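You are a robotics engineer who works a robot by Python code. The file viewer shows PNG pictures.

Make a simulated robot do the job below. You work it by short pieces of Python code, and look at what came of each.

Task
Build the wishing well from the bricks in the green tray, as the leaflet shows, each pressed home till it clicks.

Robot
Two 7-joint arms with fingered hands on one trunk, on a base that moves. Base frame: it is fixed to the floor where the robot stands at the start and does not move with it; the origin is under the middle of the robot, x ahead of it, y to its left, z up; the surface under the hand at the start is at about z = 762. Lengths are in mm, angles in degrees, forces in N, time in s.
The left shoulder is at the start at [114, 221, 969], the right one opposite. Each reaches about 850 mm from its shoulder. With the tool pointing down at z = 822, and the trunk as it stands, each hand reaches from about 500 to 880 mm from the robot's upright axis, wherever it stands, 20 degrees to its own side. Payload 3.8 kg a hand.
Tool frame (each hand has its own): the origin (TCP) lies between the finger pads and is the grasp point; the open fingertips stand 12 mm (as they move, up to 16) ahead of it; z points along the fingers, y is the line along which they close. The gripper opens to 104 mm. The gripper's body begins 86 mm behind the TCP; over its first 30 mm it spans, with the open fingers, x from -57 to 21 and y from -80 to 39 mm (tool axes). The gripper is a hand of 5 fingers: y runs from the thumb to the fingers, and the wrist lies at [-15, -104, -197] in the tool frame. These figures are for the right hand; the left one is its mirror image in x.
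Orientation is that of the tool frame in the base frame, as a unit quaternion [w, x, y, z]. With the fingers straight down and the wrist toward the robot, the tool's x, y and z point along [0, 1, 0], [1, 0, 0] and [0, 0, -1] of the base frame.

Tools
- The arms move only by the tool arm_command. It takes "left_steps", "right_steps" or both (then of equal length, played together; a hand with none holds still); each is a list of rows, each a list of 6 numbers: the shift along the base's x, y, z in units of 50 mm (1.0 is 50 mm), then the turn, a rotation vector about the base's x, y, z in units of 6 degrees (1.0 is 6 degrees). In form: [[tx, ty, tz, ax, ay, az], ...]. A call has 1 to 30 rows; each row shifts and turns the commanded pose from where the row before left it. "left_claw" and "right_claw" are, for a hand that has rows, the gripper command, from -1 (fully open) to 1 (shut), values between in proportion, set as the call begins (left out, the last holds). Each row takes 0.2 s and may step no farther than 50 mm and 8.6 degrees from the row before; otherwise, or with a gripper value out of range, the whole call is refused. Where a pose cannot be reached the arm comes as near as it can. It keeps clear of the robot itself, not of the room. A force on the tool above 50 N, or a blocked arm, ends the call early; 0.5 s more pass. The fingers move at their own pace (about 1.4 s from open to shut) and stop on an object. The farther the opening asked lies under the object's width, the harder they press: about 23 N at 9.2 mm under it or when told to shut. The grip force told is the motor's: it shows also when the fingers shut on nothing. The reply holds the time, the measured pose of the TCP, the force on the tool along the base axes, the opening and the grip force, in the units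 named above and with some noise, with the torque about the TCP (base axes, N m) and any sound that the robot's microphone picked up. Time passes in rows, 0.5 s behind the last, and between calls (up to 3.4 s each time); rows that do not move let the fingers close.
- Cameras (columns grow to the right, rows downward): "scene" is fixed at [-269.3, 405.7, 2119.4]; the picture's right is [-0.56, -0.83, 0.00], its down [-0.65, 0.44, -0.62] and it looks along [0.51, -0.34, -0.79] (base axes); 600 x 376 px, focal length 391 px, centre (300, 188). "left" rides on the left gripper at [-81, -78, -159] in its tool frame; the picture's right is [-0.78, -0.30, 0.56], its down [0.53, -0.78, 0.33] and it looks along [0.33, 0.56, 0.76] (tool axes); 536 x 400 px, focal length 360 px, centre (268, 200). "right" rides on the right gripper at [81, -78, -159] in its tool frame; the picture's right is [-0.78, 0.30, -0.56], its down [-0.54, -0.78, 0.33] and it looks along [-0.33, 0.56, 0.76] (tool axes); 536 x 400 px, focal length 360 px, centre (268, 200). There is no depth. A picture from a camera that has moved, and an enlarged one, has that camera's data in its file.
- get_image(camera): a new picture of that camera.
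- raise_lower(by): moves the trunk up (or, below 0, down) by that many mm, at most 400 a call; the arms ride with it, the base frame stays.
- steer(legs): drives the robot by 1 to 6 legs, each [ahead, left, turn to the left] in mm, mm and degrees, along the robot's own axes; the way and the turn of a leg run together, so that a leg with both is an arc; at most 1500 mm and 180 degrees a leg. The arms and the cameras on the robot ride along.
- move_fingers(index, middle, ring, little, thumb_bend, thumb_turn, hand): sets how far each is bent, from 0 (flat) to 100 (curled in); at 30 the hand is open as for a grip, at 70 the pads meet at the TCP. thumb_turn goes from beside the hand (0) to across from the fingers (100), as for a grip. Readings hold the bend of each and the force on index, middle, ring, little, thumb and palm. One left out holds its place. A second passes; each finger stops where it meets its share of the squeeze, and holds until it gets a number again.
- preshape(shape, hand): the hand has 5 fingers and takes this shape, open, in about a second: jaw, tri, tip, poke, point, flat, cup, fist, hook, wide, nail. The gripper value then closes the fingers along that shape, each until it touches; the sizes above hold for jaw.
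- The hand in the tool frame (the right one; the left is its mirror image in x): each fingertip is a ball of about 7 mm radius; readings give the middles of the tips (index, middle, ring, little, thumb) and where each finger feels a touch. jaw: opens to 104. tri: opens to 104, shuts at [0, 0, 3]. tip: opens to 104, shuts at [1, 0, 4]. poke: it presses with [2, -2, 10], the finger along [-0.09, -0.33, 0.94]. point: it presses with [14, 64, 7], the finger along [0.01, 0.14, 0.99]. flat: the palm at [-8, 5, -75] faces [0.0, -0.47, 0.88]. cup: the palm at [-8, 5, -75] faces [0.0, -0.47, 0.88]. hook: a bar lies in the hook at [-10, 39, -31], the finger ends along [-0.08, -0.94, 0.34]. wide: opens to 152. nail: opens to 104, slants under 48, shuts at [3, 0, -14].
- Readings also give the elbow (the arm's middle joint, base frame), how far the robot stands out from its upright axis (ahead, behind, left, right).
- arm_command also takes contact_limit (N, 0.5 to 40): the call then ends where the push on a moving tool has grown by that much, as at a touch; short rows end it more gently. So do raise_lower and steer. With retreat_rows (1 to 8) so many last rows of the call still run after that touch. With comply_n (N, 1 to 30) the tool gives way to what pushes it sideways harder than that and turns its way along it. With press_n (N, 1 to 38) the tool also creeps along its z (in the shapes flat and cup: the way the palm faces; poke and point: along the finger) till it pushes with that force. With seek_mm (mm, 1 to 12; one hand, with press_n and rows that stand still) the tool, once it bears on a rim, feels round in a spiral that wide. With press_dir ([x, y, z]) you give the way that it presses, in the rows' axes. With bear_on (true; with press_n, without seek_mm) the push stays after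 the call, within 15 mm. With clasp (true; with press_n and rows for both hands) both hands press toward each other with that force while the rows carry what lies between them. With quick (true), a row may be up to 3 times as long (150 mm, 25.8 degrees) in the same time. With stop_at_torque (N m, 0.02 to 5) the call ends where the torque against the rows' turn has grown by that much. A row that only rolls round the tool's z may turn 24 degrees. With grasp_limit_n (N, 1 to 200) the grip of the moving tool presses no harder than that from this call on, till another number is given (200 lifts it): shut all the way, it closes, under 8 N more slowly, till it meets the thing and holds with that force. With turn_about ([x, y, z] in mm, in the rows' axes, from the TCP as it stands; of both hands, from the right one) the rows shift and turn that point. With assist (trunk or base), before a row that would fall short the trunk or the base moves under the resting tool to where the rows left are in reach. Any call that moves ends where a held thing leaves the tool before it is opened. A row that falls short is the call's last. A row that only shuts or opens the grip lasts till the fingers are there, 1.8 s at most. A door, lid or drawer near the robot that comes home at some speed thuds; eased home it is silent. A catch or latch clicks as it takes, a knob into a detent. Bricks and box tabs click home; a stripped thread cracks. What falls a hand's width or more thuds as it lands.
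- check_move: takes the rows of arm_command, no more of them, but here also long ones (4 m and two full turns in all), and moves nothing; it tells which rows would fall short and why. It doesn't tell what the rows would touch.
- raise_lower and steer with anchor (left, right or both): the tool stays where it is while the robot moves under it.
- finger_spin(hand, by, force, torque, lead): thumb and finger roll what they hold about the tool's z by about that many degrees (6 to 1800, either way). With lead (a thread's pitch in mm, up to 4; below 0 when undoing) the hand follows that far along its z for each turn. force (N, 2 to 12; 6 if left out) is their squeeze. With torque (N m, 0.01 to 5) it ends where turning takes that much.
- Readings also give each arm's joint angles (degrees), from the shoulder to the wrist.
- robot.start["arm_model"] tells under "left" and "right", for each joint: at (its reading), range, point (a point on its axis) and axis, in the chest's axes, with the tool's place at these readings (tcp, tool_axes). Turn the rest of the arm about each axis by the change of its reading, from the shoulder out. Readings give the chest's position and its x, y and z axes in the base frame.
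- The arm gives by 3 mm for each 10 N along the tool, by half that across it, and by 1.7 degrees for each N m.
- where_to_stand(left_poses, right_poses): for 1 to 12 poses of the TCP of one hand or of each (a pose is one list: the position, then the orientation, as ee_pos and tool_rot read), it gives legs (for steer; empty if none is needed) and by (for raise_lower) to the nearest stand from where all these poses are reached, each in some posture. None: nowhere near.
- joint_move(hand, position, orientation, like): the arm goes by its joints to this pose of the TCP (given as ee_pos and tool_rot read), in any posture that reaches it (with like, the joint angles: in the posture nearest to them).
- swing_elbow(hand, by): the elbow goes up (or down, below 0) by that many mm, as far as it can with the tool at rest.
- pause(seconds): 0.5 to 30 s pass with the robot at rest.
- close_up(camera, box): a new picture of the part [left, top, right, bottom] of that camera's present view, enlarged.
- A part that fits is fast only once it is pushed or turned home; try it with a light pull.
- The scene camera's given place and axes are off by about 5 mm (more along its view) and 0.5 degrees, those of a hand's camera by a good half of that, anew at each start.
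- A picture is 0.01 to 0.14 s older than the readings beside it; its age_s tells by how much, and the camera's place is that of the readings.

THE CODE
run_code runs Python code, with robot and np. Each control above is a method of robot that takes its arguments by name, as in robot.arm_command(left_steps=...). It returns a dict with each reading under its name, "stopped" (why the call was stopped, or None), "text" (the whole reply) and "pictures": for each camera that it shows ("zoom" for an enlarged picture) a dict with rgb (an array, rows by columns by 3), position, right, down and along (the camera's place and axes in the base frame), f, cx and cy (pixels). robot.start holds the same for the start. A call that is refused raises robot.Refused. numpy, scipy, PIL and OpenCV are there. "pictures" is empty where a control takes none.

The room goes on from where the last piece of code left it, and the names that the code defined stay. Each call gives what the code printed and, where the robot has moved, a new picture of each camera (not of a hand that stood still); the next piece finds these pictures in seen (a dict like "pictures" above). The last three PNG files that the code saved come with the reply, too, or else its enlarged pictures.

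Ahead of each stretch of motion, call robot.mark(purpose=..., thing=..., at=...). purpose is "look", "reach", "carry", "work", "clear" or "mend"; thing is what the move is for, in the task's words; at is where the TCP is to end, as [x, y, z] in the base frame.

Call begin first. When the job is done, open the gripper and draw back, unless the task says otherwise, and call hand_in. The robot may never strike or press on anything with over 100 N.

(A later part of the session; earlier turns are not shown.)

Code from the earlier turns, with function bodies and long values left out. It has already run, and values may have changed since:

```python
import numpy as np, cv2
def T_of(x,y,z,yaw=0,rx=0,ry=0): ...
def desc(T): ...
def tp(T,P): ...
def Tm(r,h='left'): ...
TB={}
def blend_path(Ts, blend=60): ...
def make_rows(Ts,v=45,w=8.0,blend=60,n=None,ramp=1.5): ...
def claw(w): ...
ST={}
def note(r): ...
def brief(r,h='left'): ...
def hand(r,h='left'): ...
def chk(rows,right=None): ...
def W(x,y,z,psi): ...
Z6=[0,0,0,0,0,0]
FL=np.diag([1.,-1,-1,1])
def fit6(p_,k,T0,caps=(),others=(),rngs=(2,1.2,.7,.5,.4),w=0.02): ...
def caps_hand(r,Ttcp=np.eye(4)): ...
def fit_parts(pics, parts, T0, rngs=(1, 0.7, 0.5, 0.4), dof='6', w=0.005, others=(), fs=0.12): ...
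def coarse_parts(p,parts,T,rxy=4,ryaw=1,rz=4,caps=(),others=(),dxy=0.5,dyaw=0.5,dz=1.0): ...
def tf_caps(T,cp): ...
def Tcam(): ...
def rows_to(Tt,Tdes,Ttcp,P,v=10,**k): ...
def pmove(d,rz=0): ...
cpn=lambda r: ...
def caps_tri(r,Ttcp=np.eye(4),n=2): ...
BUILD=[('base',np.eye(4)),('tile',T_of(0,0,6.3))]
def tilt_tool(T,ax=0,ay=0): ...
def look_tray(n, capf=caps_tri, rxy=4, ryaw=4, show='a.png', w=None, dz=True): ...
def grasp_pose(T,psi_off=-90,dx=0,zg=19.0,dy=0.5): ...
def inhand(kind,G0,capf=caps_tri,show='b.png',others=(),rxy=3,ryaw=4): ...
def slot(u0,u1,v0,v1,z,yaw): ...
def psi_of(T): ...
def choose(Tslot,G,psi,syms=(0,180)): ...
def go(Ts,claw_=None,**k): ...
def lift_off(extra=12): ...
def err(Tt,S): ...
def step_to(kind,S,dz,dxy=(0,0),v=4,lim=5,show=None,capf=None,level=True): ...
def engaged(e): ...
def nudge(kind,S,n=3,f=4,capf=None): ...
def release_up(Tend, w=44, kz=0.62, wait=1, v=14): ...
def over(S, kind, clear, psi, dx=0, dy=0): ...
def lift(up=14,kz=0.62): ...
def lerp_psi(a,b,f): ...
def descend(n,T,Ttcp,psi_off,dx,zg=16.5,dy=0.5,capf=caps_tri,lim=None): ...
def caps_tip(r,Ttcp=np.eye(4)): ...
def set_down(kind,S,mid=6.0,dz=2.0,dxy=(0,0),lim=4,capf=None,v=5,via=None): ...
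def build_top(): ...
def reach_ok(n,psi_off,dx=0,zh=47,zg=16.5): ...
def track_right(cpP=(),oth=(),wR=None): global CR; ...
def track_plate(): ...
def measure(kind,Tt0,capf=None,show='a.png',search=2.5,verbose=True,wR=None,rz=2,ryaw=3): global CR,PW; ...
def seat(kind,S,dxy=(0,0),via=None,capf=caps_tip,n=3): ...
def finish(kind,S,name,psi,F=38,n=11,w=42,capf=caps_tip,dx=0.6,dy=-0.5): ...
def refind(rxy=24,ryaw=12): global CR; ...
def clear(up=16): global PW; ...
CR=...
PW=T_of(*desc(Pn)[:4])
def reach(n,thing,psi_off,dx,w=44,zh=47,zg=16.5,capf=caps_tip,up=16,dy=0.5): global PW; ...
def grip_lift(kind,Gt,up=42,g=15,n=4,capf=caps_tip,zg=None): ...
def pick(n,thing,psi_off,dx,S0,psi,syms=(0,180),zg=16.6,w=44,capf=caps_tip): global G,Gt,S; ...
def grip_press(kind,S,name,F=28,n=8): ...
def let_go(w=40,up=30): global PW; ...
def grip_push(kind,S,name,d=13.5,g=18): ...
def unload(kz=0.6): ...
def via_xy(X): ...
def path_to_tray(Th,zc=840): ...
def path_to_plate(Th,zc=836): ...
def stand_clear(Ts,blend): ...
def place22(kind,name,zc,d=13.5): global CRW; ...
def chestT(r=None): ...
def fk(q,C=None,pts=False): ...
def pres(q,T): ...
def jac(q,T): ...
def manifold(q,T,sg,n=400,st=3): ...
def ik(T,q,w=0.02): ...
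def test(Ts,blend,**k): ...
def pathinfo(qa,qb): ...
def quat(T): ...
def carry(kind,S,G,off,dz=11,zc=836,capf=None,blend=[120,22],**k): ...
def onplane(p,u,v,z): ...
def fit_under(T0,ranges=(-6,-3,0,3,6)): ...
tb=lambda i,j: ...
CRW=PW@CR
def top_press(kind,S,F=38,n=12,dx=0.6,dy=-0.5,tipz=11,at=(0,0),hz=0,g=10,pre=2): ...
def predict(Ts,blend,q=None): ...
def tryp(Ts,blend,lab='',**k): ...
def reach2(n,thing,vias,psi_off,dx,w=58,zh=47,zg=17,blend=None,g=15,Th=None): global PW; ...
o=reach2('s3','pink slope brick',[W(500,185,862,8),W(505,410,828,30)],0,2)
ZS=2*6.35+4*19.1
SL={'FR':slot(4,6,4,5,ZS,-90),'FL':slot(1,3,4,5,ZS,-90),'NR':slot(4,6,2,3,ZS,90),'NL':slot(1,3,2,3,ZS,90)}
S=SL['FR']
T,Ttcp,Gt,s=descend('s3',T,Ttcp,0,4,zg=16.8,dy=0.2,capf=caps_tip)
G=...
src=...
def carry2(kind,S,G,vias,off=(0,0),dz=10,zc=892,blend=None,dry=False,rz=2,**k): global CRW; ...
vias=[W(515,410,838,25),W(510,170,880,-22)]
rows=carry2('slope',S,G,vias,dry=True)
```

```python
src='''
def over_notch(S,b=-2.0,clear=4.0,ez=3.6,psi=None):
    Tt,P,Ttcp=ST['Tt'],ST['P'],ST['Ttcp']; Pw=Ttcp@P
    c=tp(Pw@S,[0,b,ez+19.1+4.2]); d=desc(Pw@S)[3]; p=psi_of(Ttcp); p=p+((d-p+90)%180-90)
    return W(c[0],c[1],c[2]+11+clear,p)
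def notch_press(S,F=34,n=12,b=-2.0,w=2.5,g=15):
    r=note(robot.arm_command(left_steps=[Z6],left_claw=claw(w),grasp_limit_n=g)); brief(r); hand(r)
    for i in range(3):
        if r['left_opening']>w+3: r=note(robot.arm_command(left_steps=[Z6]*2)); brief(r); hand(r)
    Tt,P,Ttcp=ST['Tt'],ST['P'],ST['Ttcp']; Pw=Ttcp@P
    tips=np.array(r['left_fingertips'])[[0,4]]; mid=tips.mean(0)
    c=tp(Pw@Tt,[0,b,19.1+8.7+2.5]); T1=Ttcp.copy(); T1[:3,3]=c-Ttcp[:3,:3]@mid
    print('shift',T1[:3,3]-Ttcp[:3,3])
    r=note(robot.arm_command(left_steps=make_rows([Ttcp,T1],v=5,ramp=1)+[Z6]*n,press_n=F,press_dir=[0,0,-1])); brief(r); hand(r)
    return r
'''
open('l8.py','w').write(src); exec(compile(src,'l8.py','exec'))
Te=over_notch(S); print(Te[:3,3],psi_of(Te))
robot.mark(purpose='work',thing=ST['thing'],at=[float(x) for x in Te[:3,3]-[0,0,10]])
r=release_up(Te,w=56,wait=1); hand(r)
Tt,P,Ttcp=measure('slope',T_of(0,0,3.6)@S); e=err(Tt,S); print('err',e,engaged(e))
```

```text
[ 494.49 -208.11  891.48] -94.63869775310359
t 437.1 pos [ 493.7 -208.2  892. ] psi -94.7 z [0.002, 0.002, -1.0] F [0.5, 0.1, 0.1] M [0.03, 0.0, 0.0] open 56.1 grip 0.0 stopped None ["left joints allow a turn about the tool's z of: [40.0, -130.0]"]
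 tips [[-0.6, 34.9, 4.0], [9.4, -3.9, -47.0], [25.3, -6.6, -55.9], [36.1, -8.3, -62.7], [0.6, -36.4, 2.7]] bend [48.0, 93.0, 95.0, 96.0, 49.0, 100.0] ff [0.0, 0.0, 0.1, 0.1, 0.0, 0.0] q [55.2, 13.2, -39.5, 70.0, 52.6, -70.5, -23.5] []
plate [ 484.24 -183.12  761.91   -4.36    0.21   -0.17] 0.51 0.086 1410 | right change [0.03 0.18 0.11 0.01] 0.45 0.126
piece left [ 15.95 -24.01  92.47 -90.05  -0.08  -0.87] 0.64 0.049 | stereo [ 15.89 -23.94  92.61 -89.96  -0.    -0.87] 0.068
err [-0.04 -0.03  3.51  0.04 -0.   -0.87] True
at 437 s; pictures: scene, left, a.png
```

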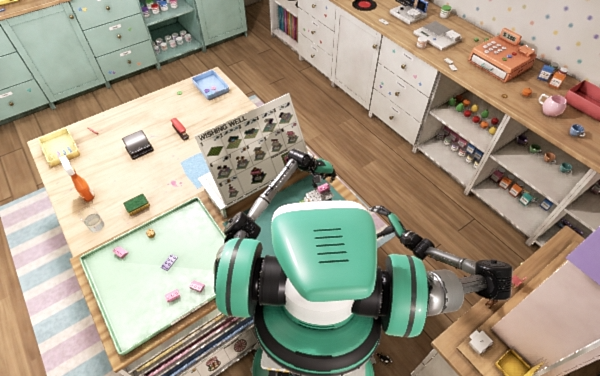

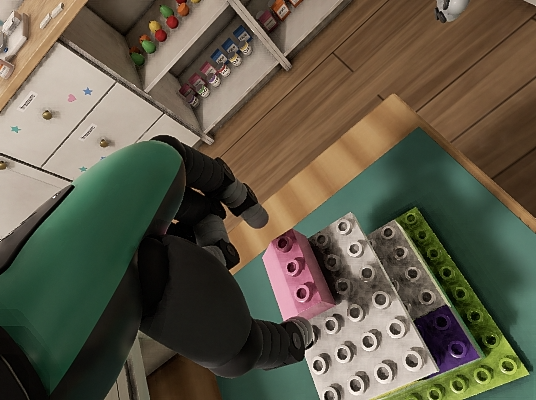

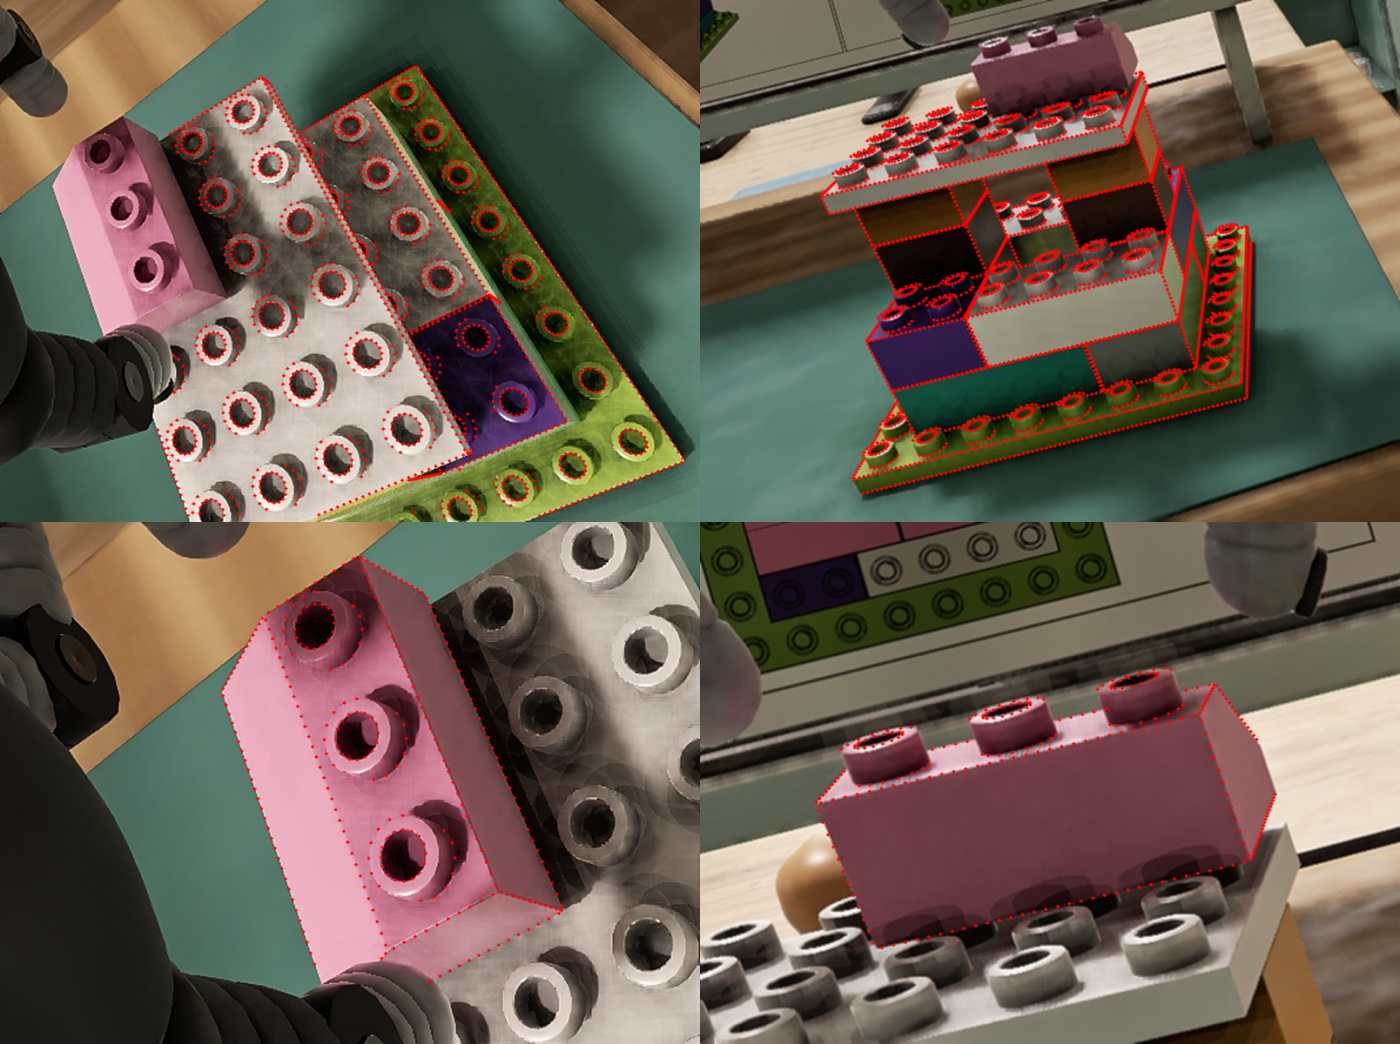

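```python
r=notch_press(S,F=32,n=10)
Tt,P,Ttcp=measure('slope',T_of(0,0,1.0)@S,rz=3); e=err(Tt,S); print('err',e)
print('tips in piece',tp(np.linalg.inv(P@Tt),np.array(r['left_fingertips'])[[0,4]]))
```

```text
t 439.8 pos [ 493.7 -208.   891.7] psi -94.7 z [0.002, 0.002, -1.0] F [0.01, -0.01, 0.04] M [0.02, -0.01, 0.0] open 3.6 grip 0.2 stopped None ["left joints allow a turn about the tool's z of: [40.0, -130.0]"]
 tips [[-1.1, 8.1, 4.2], [9.4, -3.9, -47.0], [24.8, -7.0, -54.7], [35.5, -8.2, -61.0], [0.5, -9.1, 3.0]] bend [69.0, 93.0, 95.0, 96.0, 69.0, 100.0] ff [0.0, 0.2, 0.0, 0.0, 0.0, 0.0] q [55.2, 13.3, -39.5, 70.0, 52.6, -70.5, -23.5] []
shift [ 1.42 -0.9  -3.73]
t 442.5 pos [ 496.5 -208.7  883.2] psi -94.6 z [0.01, -0.01, -1.0] F [2.08, 4.83, 26.7] M [0.25, 0.09, -0.01] open 4.1 grip 5.0 stopped None ["left joints allow a turn about the tool's z of: [40.0, -120.0]", 'heard: click']
 tips [[-1.2, 6.8, 3.9], [9.4, -3.9, -47.0], [24.8, -7.0, -54.7], [35.5, -8.2, -61.0], [0.5, -9.1, 3.0]] bend [70.0, 93.0, 95.0, 96.0, 68.0, 100.0] ff [10.1, 0.0, 0.0, 0.1, 21.7, 0.0] q [54.9, 12.6, -39.5, 67.6, 52.4, -68.3, -25.2] [('left_touch', [[-3.9, 10.0, 9.4], None, None, None, [-2.6, -11.7, 11.5]])]
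plate [ 482.66 -183.49  761.99   -4.71    0.15    0.19] 0.52 0.087 1412 | right change [ 1.81 -2.08 -2.19 -0.03] 0.45 0.127
piece left [ 15.93 -23.96  89.02 -90.15   0.04  -0.13] 0.59 0.060 | stereo [ 15.89 -23.99  88.96 -90.07   0.05   0.24] 0.082
err [-0.04 -0.09 -0.14 -0.07  0.05  0.24]
tips in piece [[ 7.13 -2.13 27.97]
 [-8.79 -0.49 28.71]]
at 442 s; pictures: scene, left, a.png
```

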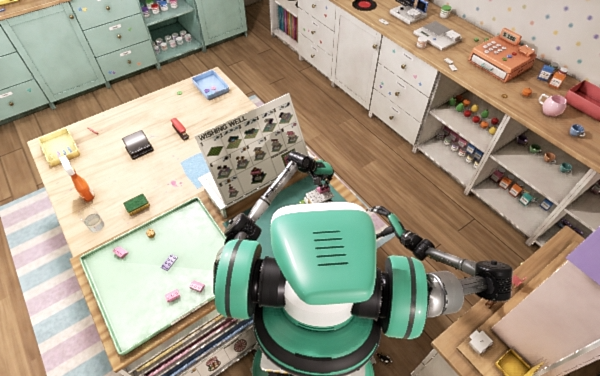

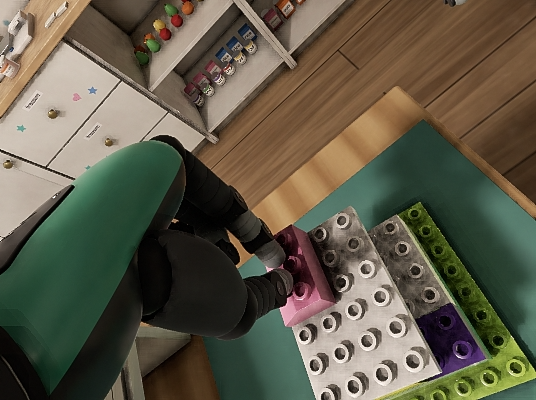

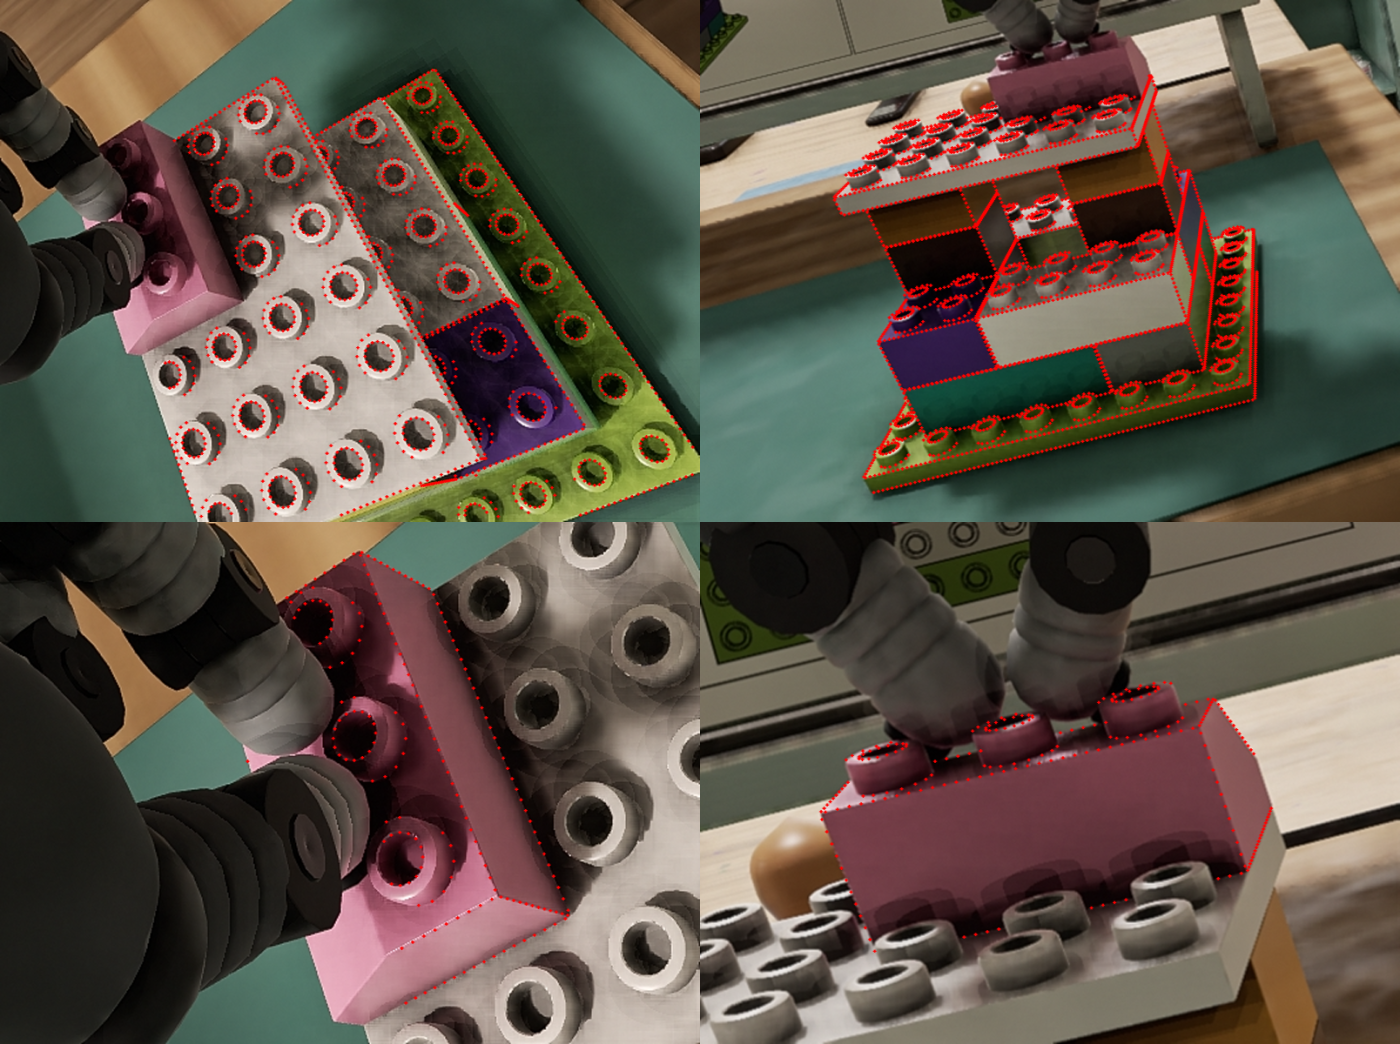

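```python
BUILD.append(('slope',S.copy())); del TB['s3']
print(robot.start['arm_model']['left'])
```

```text
{'at': [37.33, 85.71, 38.13, 112.17, 92.65, -107.02, 20.42], 'range': [[-66.0, 170.0], [-23.0, 147.0], [-147.0, 147.0], [2.0, 144.0], [-164.0, 164.0], [-115.0, 115.0], [-172.0, 172.0]], 'point': [[39.6, 152.0, 0.2], [39.6, 221.0, 0.2], [43.6, 308.4, -5.0], [60.3, 513.6, 11.4], [87.0, 506.4, 116.9], [135.2, 432.0, 321.6], [182.2, 432.0, 292.9]], 'axis': [[0.0, -1.0, -0.0001], [0.795, 0.0, 0.6066], [-0.0453, -0.9972, 0.0593], [0.9667, -0.0587, -0.2491], [-0.2161, 0.3337, -0.9176], [-0.1816, -0.9371, -0.298], [-0.854, 0.0, 0.5203]], 'slides': [False, False, False, False, False, False, False], 'tcp': [305.1, 417.0, 176.8], 'tool_axes': [[0.0001, 1.0, 0.0], [0.9294, -0.0001, 0.3689], [0.3689, 0.0, -0.9294]]}
at 442 s; pictures: none, as the robot has not moved
```

```python
np.set_printoptions(precision=1,suppress=True,linewidth=200)
T=Tm(ST['r']); q0=np.array(ST['r']['left_joint angles'])
T0=W(T[0,3],T[1,3],905,-94.6)
Th=grasp_pose(TB['s2'],0,dx=-1.5,zg=47); Tg=grasp_pose(TB['s2'],0,dx=-1.5,zg=19)
for lab,vias in [('straight',[W(500,185,880,-94.6)]),('unwind',[W(510,170,880,-40),W(520,400,835,-50)]),('out',[W(520,185,870,-90),W(560,420,830,-90)])]:
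    Ts=[T0]+vias+[Th]; D,_=blend_path(Ts,[120]*len(vias)); q=q0.copy(); print(lab)
    for i,T_ in enumerate(D):
        q,e_=ik(T_,q)
        if i%10==0 or i==len(D)-1: print('  ',T_[:3,3],'%.0f'%psi_of(T_),q,round(e_,2),fk(q,pts=True)[1][3])
q,e_=ik(Tg,q); 
for sg in(1,-1):
    M=manifold(q,Tg,sg)
    print(sg,len(M))
    for m in M[::6]+[M[-1]]: print('   ',m,fk(m,pts=True)[1][3])
```

```text
straight
   [ 496.5 -208.7  905. ] -95 [ 56.8  12.5 -39.1  68.4  53.1 -71.4 -23.8] 0.0 [ 398.6  193.4 1036.7]
   [497.7 -71.7 896.3] -95 [ 38.6  33.8 -30.6  98.   59.9 -75.2 -21.7] 0.0 [ 404.8  325.6 1002.2]
   [498.9  65.2 887.6] -95 [ 13.2  54.5 -11.9 114.9  73.6 -69.6 -27.7] 0.0 [ 378.4  459.1 1028.3]
   [495.6 184.1 875.4] -95 [-23.2  54.3  23.3 121.2  83.3 -70.2 -43.7] 0.0 [ 304.6  535.3 1042.4]
   [483.5 301.  854. ] -95 [-40.2  40.2  44.3 119.7  88.5 -78.8 -64. ] 0.0 [ 216.3  558.1 1033.9]
   [470.5 392.7 833.5] -95 [-46.7  33.   53.7 112.7  92.7 -84.1 -79.9] 0.0 [ 171.6  563.3 1039.4]
   [457.5 484.5 812.9] -95 [-50.   30.5  59.7 100.6  95.7 -89.1 -95.4] 0.0 [ 154.2  566.8 1047.7]
unwind
   [ 496.5 -208.7  905. ] -95 [ 56.8  12.5 -39.1  68.4  53.1 -71.4 -23.8] 0.0 [ 398.6  193.4 1036.7]
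   [501.1 -79.2 896.4] -76 [ 36.4  32.5 -31.2 103.   45.  -74.5   0.5] 0.0 [396.3 325.  993. ]
   [505.7  50.3 887.9] -57 [ 10.5  49.4 -13.8 124.4  40.6 -72.1  19. ] 0.0 [ 362.8  450.2 1005.4]
   [510.2 168.8 876.3] -46 [-25.8  49.8  18.9 134.5  41.5 -66.1  19.5] 0.0 [ 282.2  534.9 1027. ]
   [515.  285.  857.5] -45 [-46.8  36.8  42.4 132.3  56.8 -58.3  -5. ] 0.0 [ 187.3  565.5 1042.3]
   [515.  285.  857.5] -45 [-46.8  36.8  42.4 132.3  56.8 -58.3  -5. ] 0.0 [ 187.3  565.5 1042.3]
   [515.  285.  857.5] -45 [-46.8  36.8  42.4 132.3  56.8 -58.3  -5. ] 0.0 [ 187.3  565.5 1042.3]
   [510.9 381.8 837.9] -54 [-54.   31.   53.5 121.   80.4 -58.2 -39.5] 0.0 [ 148.3  572.5 1059.2]
   [488.7 442.3 824. ] -72 [-55.1  30.9  57.7 109.6  95.5 -69.8 -70.6] 0.0 [ 146.   575.  1064.5]
   [473.1 463.4 818.4] -83 [-55.8  32.2  58.4 104.9  99.4 -76.7 -84. ] 0.0 [ 151.2  578.  1069.2]
   [457.5 484.5 812.9] -95 [-56.7  34.   58.4 100.6 101.5 -83.2 -96.3] 0.0 [ 158.   581.7 1075.2]
out
   [ 496.5 -208.7  905. ] -95 [ 56.8  12.5 -39.1  68.4  53.1 -71.4 -23.8] 0.0 [ 398.6  193.4 1036.7]
   [504.7 -71.5 892.8] -93 [ 38.6  33.7 -30.5  97.1  59.1 -74.5 -21. ] 0.0 [ 404.7  325.7 1002. ]
   [512.9  65.7 880.6] -91 [ 13.5  54.1 -12.2 112.9  72.1 -68.2 -26.4] 0.0 [ 378.4  457.5 1026.9]
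   [523.2 184.3 867.7] -90 [-20.1  56.2  20.4 116.4  83.  -67.3 -42.1] 0.0 [ 316.4  531.  1045.9]
   [539.9 301.7 850.1] -90 [-33.2  47.   40.1 109.2  89.5 -76.  -62.3] 0.0 [ 259.3  551.1 1037.5]
   [540.  302.5 850. ] -90 [-33.3  47.   40.2 109.1  89.5 -76.1 -62.5] 0.0 [ 259.   551.2 1037.5]
   [540.1 303.3 849.9] -90 [-33.3  47.   40.2 109.   89.6 -76.2 -62.6] 0.0 [ 258.8  551.2 1037.5]
   [542.2 398.9 832.8] -91 [-38.1  43.1  49.6  98.8  93.6 -82.9 -78.5] 0.0 [ 233.8  558.8 1039.2]
   [508.7 452.3 821.5] -92 [-43.5  37.7  55.6  97.4  94.8 -86.9 -87.9] 0.0 [ 199.4  564.3 1041.1]
   [483.1 468.4 817.2] -93 [-46.6  33.9  57.9  99.2  95.  -88.3 -91.4] 0.0 [ 176.3  565.6 1042.7]
   [457.5 484.5 812.9] -95 [-49.5  30.3  59.8 100.6  95.3 -89.6 -95.3] 0.0 [ 154.1  565.5 1045.7]
1 20
    [-46.   29.2  56.7  97.2  92.  -88.9 -98. ] [ 156.6  556.6 1031.4]
    [-36.   23.7  60.4  97.2  82.6 -98.3 -98.4] [157.5 525.4 993.3]
    [ -26.1   19.    64.9   97.2   72.8 -107.5 -100.5] [166.9 489.9 961.4]
    [ -16.4   15.1   69.9   97.2   62.5 -115.8 -104.2] [183.5 453.  937.5]
    [ -14.8   14.6   70.8   97.2   60.7 -117.1 -104.9] [186.8 446.9 934.4]
-1 12
    [-49.4  31.2  55.6  97.2  95.2 -85.7 -98.2] [ 158.2  565.6 1045. ]
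    [-59.5  37.2  53.3  97.2 104.7 -76.5 -99.8] [ 168.6  587.7 1087. ]
    [ -68.2   42.3   52.3   97.2  112.9  -69.5 -102.4] [ 182.6  599.7 1121.4]
at 442 s; pictures: none, as the robot has not moved
```

```python
qa=np.array([47.7,-1.3,-41.9,76.9,-9.5,-99.8,70.4])
print(predict([W(480.3,-183.5,885.7,-4.3),W(500,185,862,8),W(505,410,828,30),W(448.8,556,812.9,62.1)],[120,120],qa),'actual [-50.3, 9.6, 52.1, 129.7, 10.0, -81.3, 75.5]')
qb=np.array([-51.2, 9.0, 53.5, 131.8, 10.6, -82.3, 75.0])
print(predict([W(449.8,554.7,823.5,62.1),W(515,410,838,25),W(510,170,880,-22),W(494,-207.7,892,-94.4),W(494,-207.7,876,-94.4)],[120,120,16],qb),'actual [54.0, 13.2, -40.1, 69.2, 52.0, -68.7, -24.0]')
for lab,vias in [('straight',[W(500,185,880,-94.6)]),('unwind',[W(510,170,880,-40),W(520,400,835,-50)]),('mild',[W(520,170,875,-65),W(540,400,830,-70)]),('out',[W(520,185,870,-90),W(560,420,830,-90)])]:
    Ts=[T,W(T[0,3],T[1,3],903,-94.6)]+vias+[Th]; bl=[10]+[120]*len(vias)
    rows=tryp(Ts,bl,lab); print(predict(Ts,bl))
print(robot.check_move(left_steps=rows))
```

```text
(array([-52.4,  10.7,  51.5, 130.5,  10.1, -81.2,  77.6]), np.float64(0.002837939609747854), np.float64(39.91897967667897)) actual [-50.3, 9.6, 52.1, 129.7, 10.0, -81.3, 75.5]
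(array([ 53.9,  11.6, -38.3,  67.1,  51.2, -69. , -25.5]), np.float64(0.0029881185391978666), np.float64(51.861344229151506)) actual [54.0, 13.2, -40.1, 69.2, 52.0, -68.7, -24.0]
straight 18 stand 89 every row is in reach
(array([-48.1,  29.6,  60.1, 100.6,  94.1, -90.8, -95.2]), np.float64(0.003920984167599591), np.float64(56.94276352430927))
unwind 20 stand 61 every row is in reach
(array([-53.9,  32.5,  58.9, 100.6,  99. , -85.7, -95.8]), np.float64(0.003316449073982604), np.float64(50.50150172383562))
mild 19 stand 49 every row is in reach
(array([-50.2,  30.7,  59.6, 100.6,  95.9, -88.9, -95.4]), np.float64(0.003706706816437735), np.float64(54.75622186284943))
out 19 stand 55 every row is in reach
(array([-47.7,  29.4,  60.2, 100.6,  93.8, -91.2, -95.2]), np.float64(0.00363003311184798), np.float64(56.87587828937515))
{'stopped': None, 'text': 'every row is in reach\nleft fingertips at the last pose, as now bent (base frame): [[454.0, 477.0, 789.0], [465.0, 487.0, 840.0], [482.0, 488.0, 847.0], [493.0, 488.0, 853.0], [456.0, 493.0, 790.0]]', 'every row is in reach': '', 'left fingertips at the last pose, as now bent (base frame)': [[454.0, 477.0, 789.0], [465.0, 487.0, 840.0], [482.0, 488.0, 847.0], [493.0, 488.0, 853.0], [456.0, 493.0, 790.0]], 'pictures': {}}
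at 442 s; pictures: scene
```

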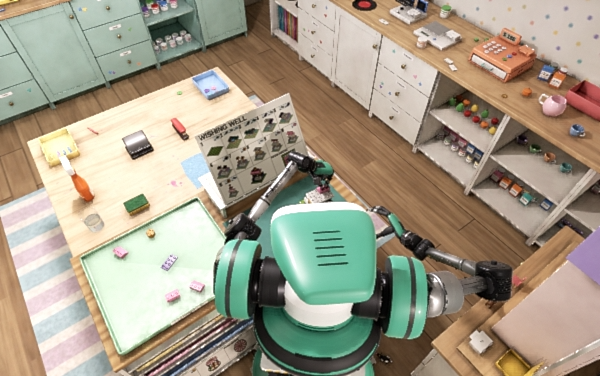

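```python
np.set_printoptions(precision=2,suppress=True,linewidth=200)
ok=clear(up=14); print(ok)
if ok:
    Th=tilt_tool(grasp_pose(TB['s2'],0,dx=-1.5,zg=47,dy=0.2),-1.5)
    o=reach2('s2','pink slope brick',[W(505,185,882,-94.6)],0,-1.5,zg=18.6,Th=Th,g=12)
```

```text
t 443.6 pos [ 496.2 -205.5  893. ] psi -94.7 z [0.0, 0.006, -1.0] F [-0.8, -0.4, -0.4] M [0.01, -0.01, -0.02] open 4.4 grip 7.1 stopped stopped in row 2 (left hand): the held thing left the tool; the commanded pose is now the measured one ["left joints allow a turn about the tool's z of: [40.0, -130.0]", 'stopped in row 2 (left hand): the held thing left the tool; the commanded pose is now the measured one']
 tips [[-2.0, 5.4, 3.2], [9.0, -4.3, -50.5], [24.9, -7.4, -59.5], [35.8, -7.2, -64.9], [-0.4, -4.0, 2.1]] bend [71.0, 95.0, 97.0, 98.0, 72.0, 100.0] ff [0.0, 0.0, 0.1, 0.0, 0.0, 0.1] q [55.1, 13.5, -39.1, 70.1, 52.8, -71.0, -23.7] []
plate now [ 483.05 -183.53  761.     -4.58   -0.01   -0.02] 0.428
True
t 447.5 pos [459.4 486.4 814.4] psi -94.6 z [0.001, -0.03, -1.0] F [0.4, 0.4, 0.4] M [0.02, 0.01, 0.01] open 56.5 grip 0.0 stopped None ["left joints allow a turn about the tool's z of: [110.0, -130.0]"]
 tips [[-0.4, 35.9, 4.5], [9.3, -4.5, -47.4], [24.9, -7.1, -55.7], [37.0, -7.5, -62.2], [0.0, -37.0, 2.6]] bend [47.0, 93.0, 95.0, 96.0, 49.0, 100.0] ff [0.0, 0.0, 0.0, 0.0, 0.1, 0.0] q [-48.7, 29.8, 60.9, 99.0, 96.6, -91.3, -97.0] []
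plate now [ 483.51 -183.98  760.61   -4.59    0.05   -0.05] 0.423
s2 [457.63 485.81 764.48 -94.48] moved [ 1.63  0.68 -1.42  0.1 ] score 0.677 0.062 303 in tool [-1.92  0.45 49.53]
at 447 s; pictures: scene, left, a.png
```

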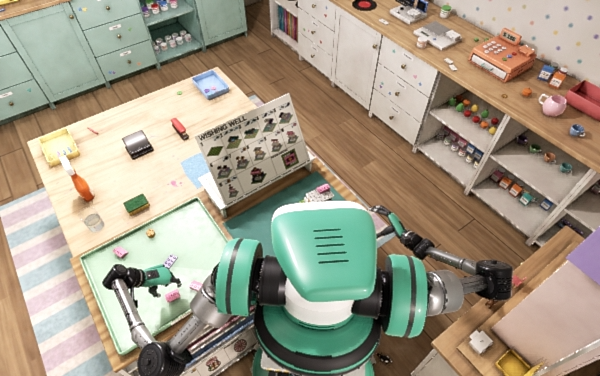

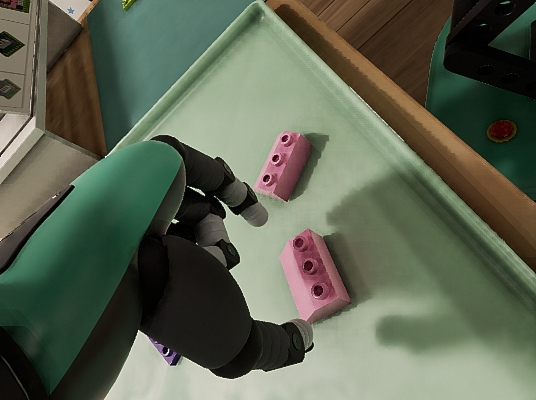

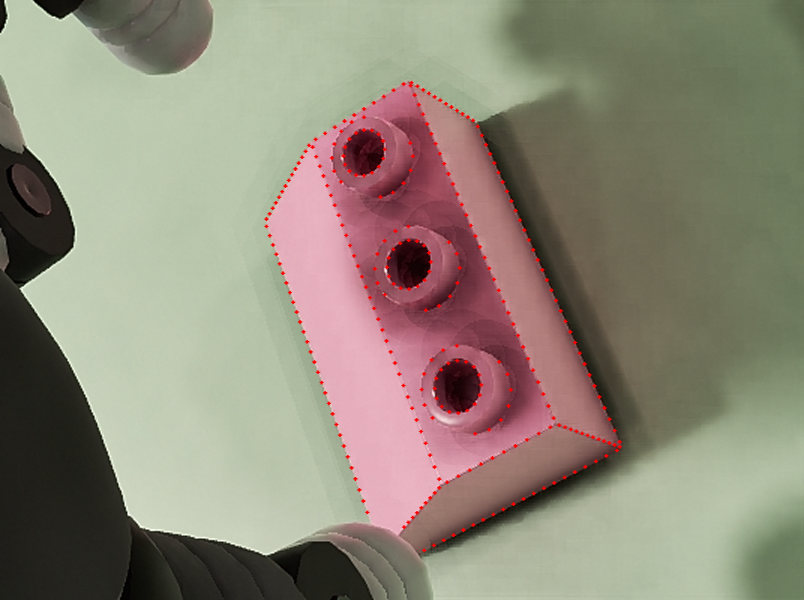

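```python
src='''
def descend2(n,T,Ttcp,psi_off,dx,zg,dy=0.2,ax=-1.5):
    TB[n]=T; Tg=tilt_tool(grasp_pose(T,psi_off,dx,zg,dy),ax)
    r=go([Ttcp,Tg],v=14,ramp=1)
    T2,Ttcp,s=look_tray(n,caps_tip,rxy=3,ryaw=3); Gt=np.linalg.inv(Ttcp)@T2
    print('tips in piece',tp(np.linalg.inv(Gt),np.array(r['left_fingertips'])[[0,4]]))
    return T2,Ttcp,Gt,s
'''
open('l9.py','w').write(src); exec(compile(src,'l9.py','exec'))
T,Ttcp,s=o; S=SL['FL']; ST['dest']=[float(x) for x in tp(PW@S,[0,1.5,18.6+12])]
T,Ttcp,Gt,s=descend2('s2',T,Ttcp,0,-1.5,18.6)
```

```text
t 448.7 pos [458.4 483.7 783.5] psi -94.6 z [-0.003, -0.024, -1.0] F [0.4, -0.4, 0.0] M [0.01, 0.01, -0.03] open 56.5 grip 0.1 stopped None ["left joints allow a turn about the tool's z of: [110.0, -120.0]"]
s2 [455.47 484.26 764.79 -94.51] moved [-2.16 -1.55  0.31 -0.04] score 0.605 0.07 294 in tool [-1.43 -1.21 17.82]
tips in piece [[ 36.75   1.02  14.27]
 [-36.17   1.47  14.28]]
at 449 s; pictures: scene, left, a.png
```

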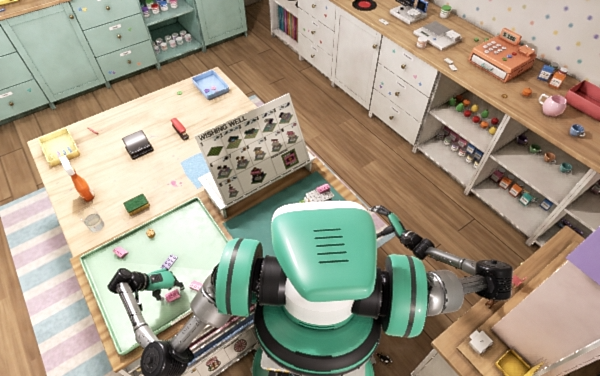

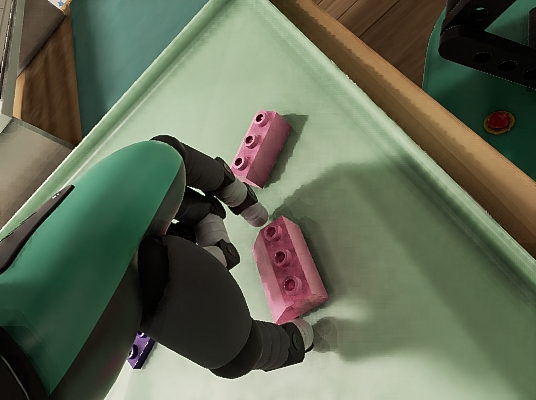

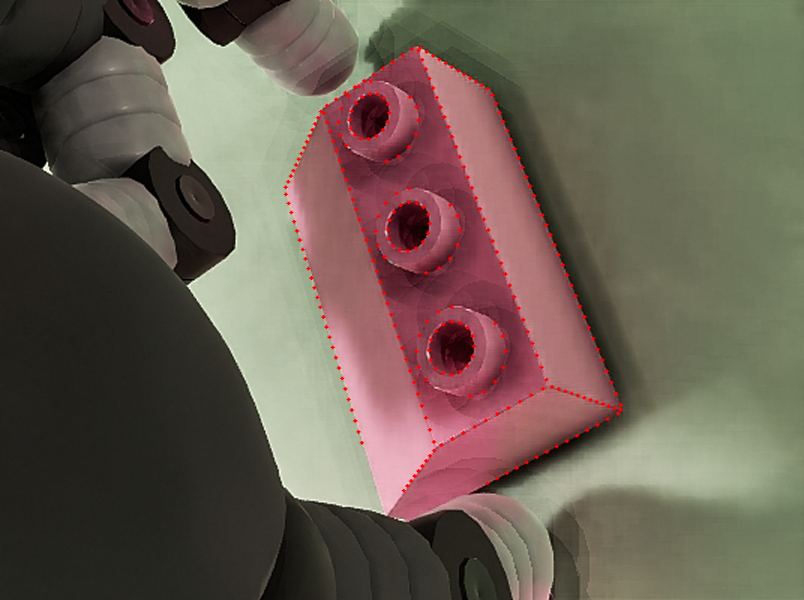

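```python
src='''
def grip_at(kind,T,Gt,b,h,g=10,up=42):
    r=ST['r']; tips=tp(np.linalg.inv(Gt),np.array(r['left_fingertips'])[[0,4]]).mean(0)
    d=T[:3,:3]@np.array([-tips[0]*0.5,b-tips[1],h-tips[2]]); print('corr',d)
    r=note(robot.arm_command(left_steps=[[float(x) for x in d/50]+[0,0,0]]+[Z6]*3,left_claw=1,grasp_limit_n=g)); brief(r)
    for i in range(2):
        if r['left_grip_force']<0.6*g: r=note(robot.arm_command(left_steps=[Z6]*2)); brief(r)
    hand(r)
    robot.mark(purpose='carry',thing=ST['thing'],at=ST['dest'])
    r=note(robot.arm_command(left_steps=[[0,0,f*up/50,0,0,0] for f in(.2,.4,.4)])); brief(r); hand(r)
    G=inhand(kind,Gt,capf=caps_tip,rxy=6)
    print('tips in piece',tp(np.linalg.inv(G),np.array(r['left_fingertips'])[[0,4]])); return G
'''
open('l10.py','w').write(src); exec(compile(src,'l10.py','exec'))
G=grip_at('slope',T,Gt,1.7,15.4)
Tp=PW@S@np.linalg.inv(G); print('place at',Tp[:3,3],psi_of(Tp),Tp[:3,2])
```

```text
corr [0.47 0.11 1.12]
t 449.9 pos [458.  483.7 783.9] psi -94.6 z [-0.003, -0.024, -1.0] F [0.13, -0.12, 0.0] M [-0.02, 0.0, 0.01] open 43.0 grip 10.3 stopped None ["left joints allow a turn about the tool's z of: [110.0, -120.0]"]
 tips [[0.5, 28.0, 3.9], [9.0, -3.9, -50.2], [25.4, -6.6, -58.2], [35.8, -8.2, -65.2], [0.2, -30.2, 3.0]] bend [53.0, 95.0, 97.0, 98.0, 53.0, 100.0] ff [7.7, 0.1, 0.0, 0.2, 7.7, 0.0] q [-46.5, 29.5, 56.7, 95.9, 94.3, -88.7, -99.5] [('left_touch', [[-0.6, 22.9, 3.9], None, None, None, [0.1, -23.8, 2.6]])]
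t 450.9 pos [457.8 485.1 825.9] psi -94.6 z [-0.001, -0.026, -1.0] F [-1.1, 0.0, 0.7] M [-0.01, 0.01, 0.01] open 40.8 grip 9.8 stopped None ["left joints allow a turn about the tool's z of: [110.0, -140.0]"]
 tips [[-0.9, 27.9, 4.2], [8.8, -4.1, -58.0], [25.7, -4.6, -65.2], [36.6, -6.4, -69.4], [-0.3, -28.9, 3.1]] bend [53.0, 100.0, 100.0, 100.0, 55.0, 100.0] ff [9.3, 0.0, 0.0, 0.0, 9.2, 0.0] q [-49.0, 29.4, 62.2, 100.9, 96.7, -92.3, -95.4] [('left_touch', [[-0.5, 23.1, 3.5], None, None, None, [-0.1, -23.4, 3.6]])]
in hand [ -2.14   0.44 -18.77 -91.58   1.61  -0.09] score 0.661 0.054 273 [0.16 0.12 0.24 0.13 0.19 0.12]
tips in piece [[ 27.88   2.04  15.36]
 [-28.93   1.07  14.86]]
place at [ 503.48 -161.45  868.48] -93.0066029879055 [-0.   -0.03 -1.  ]
at 451 s; pictures: scene, left, b.png
```

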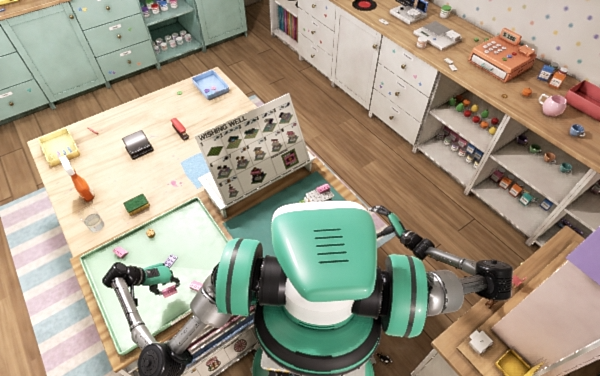

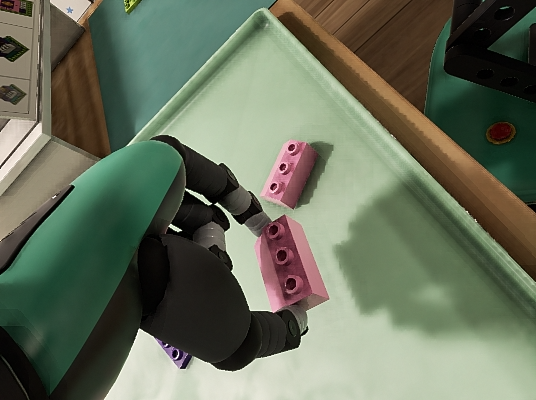

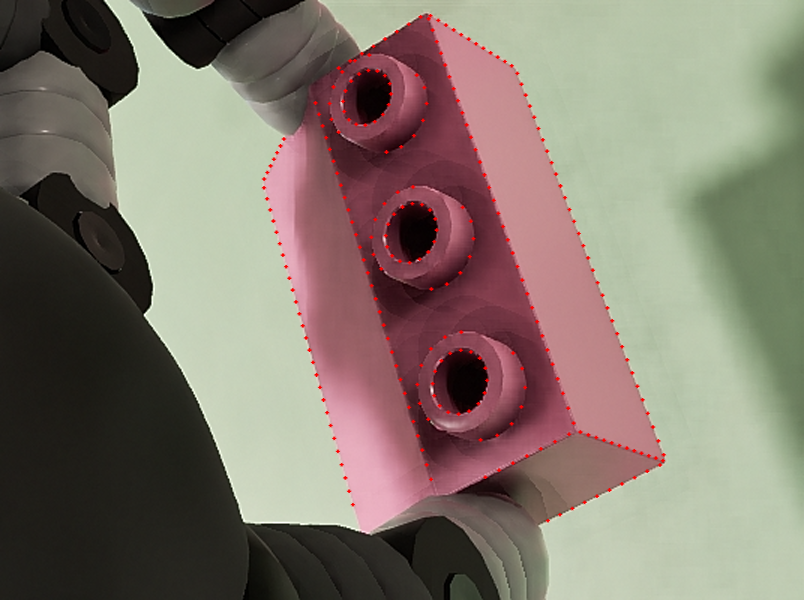

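```python
vias=[W(508,200,890,-94)]
vias=[tilt_tool(v,-1.5) for v in vias]
rows=carry2('slope',S,G,vias,off=(0,5),dz=16.5,zc=897,dry=True)
Th=PW@T_of(0,5,16.5)@S@np.linalg.inv(G); print(predict([Tm(ST['r'])]+vias+[Th],[120]))
if 'fall short' not in chk(rows[:30]) and len(rows)<=30: e=carry2('slope',S,G,vias,off=(0,5),dz=16.5,zc=897)
print('tips in piece',tp(np.linalg.inv(ST['P']@ST['Tt']),np.array(ST['r']['left_fingertips'])[[0,4]]))
```

```text
17 stand 83 every row is in reach
(array([ 45.46,  18.97, -31.84,  82.14,  51.14, -72.92, -23.99]), np.float64(0.0035746938373255955), np.float64(54.68597939445136))
t 454.9 pos [ 504.4 -157.4  884.9] psi -92.7 z [-0.005, -0.026, -1.0] F [0.0, -0.5, 0.8] M [-0.01, -0.06, 0.01] open 42.4 grip 9.8 stopped None ["left joints allow a turn about the tool's z of: [60.0, -150.0]"]
 tips [[0.1, 28.3, 3.6], [9.6, -2.4, -58.8], [25.7, -4.6, -65.2], [37.6, -7.3, -71.2], [-1.3, -28.5, 2.8]] bend [54.0, 100.0, 100.0, 100.0, 53.0, 100.0] ff [9.4, 0.0, 0.0, 0.0, 9.3, 0.0] q [47.9, 22.1, -36.7, 81.9, 54.8, -70.3, -21.6] [('left_touch', [[-0.7, 24.1, 3.9], None, None, None, [-0.7, -23.8, 3.1]])]
elbow [405.1, 246.8, 1009.5]
plate [ 483.31 -182.93  760.91   -4.62    0.24    0.11] 0.50 0.095 2181 | right change [-0.19 -0.06  0.46  0.04] 0.41 0.135
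piece left [ 15.59  27.36 104.4  -87.87  -0.05   0.53] 0.63 0.056 | stereo [ 15.47  27.5  104.68 -87.81   0.03   0.56] 0.072
err [-0.47  3.6  15.58  2.19  0.03  0.56] True in hand [ -2.74   0.65 -17.96 -89.58   1.67   0.43]
tips in piece [[ 28.54   2.52  15.21]
 [-28.27   1.54  14.35]]
at 455 s; pictures: scene, left, a.png
```

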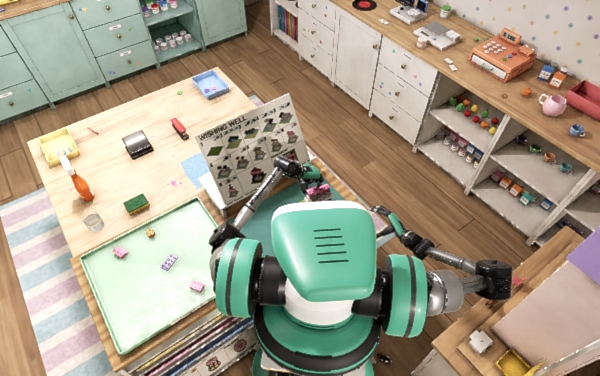

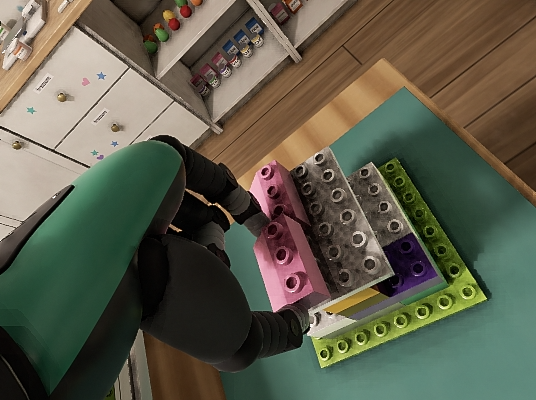

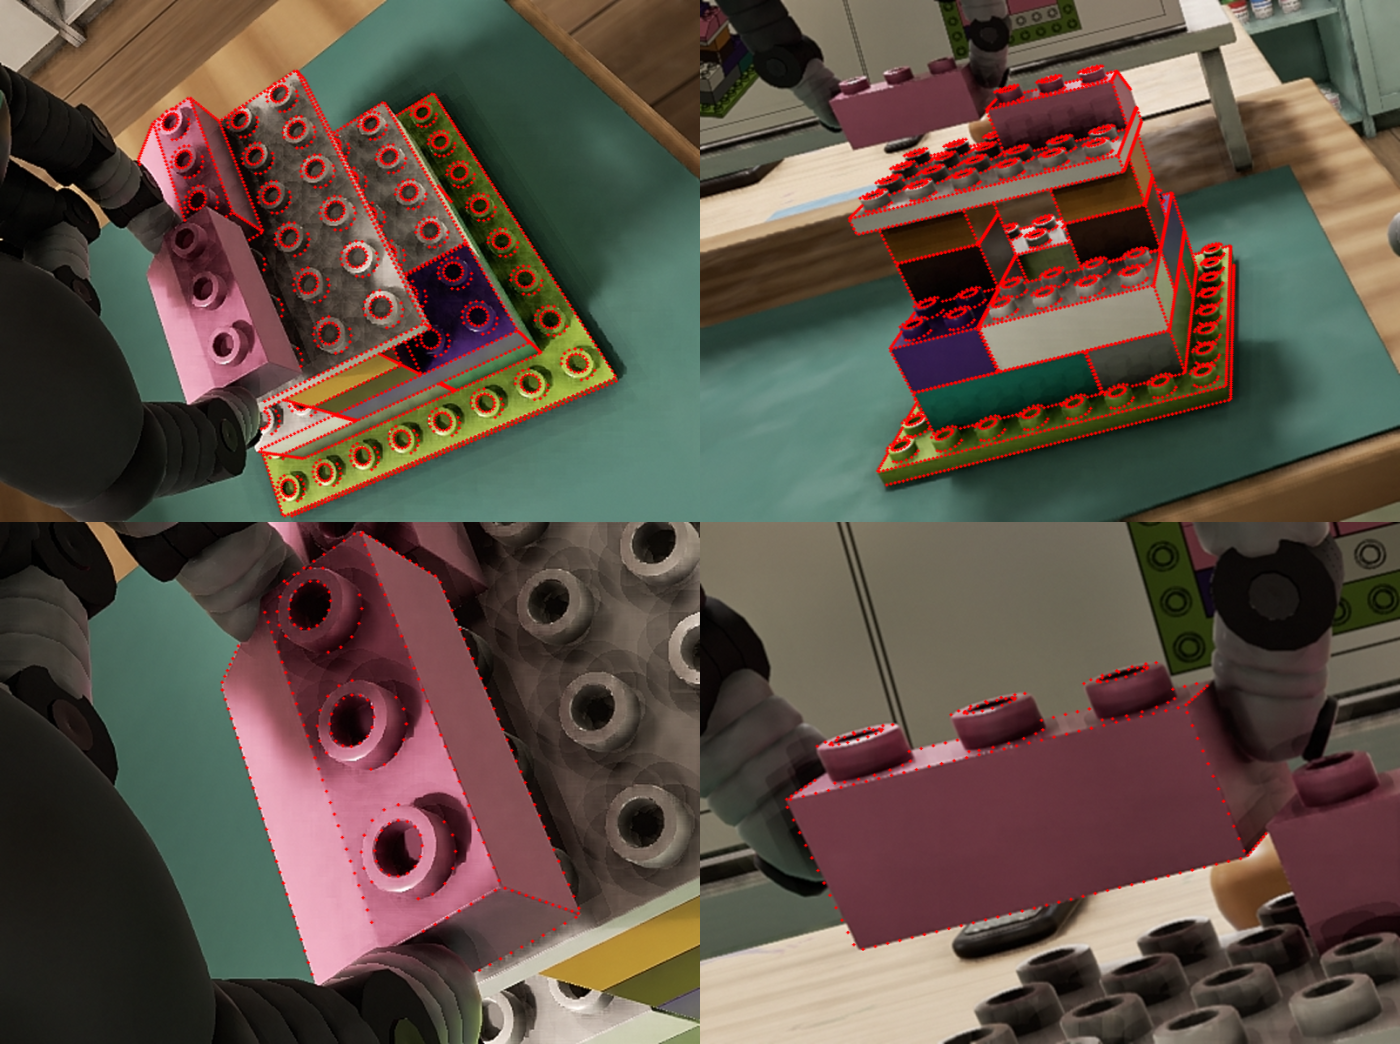

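```python
src='''
def align(kind,S,x,y,z,lim=2.0,v=3):
    Tt,P,Ttcp=ST['Tt'],ST['P'],ST['Ttcp']
    rows,Tn=rows_to(Tt,T_of(x,y,z)@S,Ttcp,P,v=v,w=1.5,ramp=1)
    r=note(robot.arm_command(left_steps=rows,contact_limit=lim)); brief(r); hand(r)
    Tt,P,Ttcp=measure(kind,T_of(x,y,z)@S); e=err(Tt,S); print('err',e,ST['ok'])
    print('tips in piece',tp(np.linalg.inv(P@Tt),np.array(r['left_fingertips'])[[0,4]])); return e
'''
open('l11.py','w').write(src); exec(compile(src,'l11.py','exec'))
e=align('slope',S,0,0.4,12.3)
```

```text
t 456.1 pos [ 503.7 -160.   881.8] psi -94.4 z [0.003, -0.032, -0.999] F [-0.5, 0.3, 1.1] M [-0.06, 0.02, 0.0] open 41.5 grip 9.8 stopped stopped in row 2 (left hand): the force on the tool changed by as much as was asked; the commanded pose now lies on the row's line, as far along as the tool got ["left joints allow a turn about the tool's z of: [60.0, -160.0]", "stopped in row 2 (left hand): the force on the tool changed by as much as was asked; the commanded pose now lies on the row's line, as far along as the tool got"]
 tips [[0.1, 28.3, 3.6], [9.6, -2.4, -58.8], [25.7, -4.6, -65.2], [37.6, -7.3, -71.2], [1.0, -28.9, 3.3]] bend [54.0, 100.0, 100.0, 100.0, 55.0, 100.0] ff [10.3, 0.1, 0.1, 0.0, 9.4, 0.1] q [48.2, 21.6, -36.9, 80.7, 55.4, -69.7, -23.8] [('left_touch', [[-1.0, 24.4, 5.1], None, None, None, [0.7, -23.7, 4.3]])]
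plate [ 483.51 -184.04  762.52   -4.61    0.13    0.08] 0.47 0.093 2197 | right change [ 0.08  0.11 -0.05 -0.02] 0.42 0.135
piece left [ 16.99  23.67 101.66 -91.33  -0.92  -0.87] 0.57 0.057 | stereo [ 16.86  23.78 101.93 -91.25  -0.9   -0.8 ] 0.073
err [ 0.93 -0.12 12.83 -1.25 -0.9  -0.8 ] True
tips in piece [[ 28.66   2.66  15.13]
 [-28.54   2.02  14.34]]
at 456 s; pictures: scene, left, a.png
```

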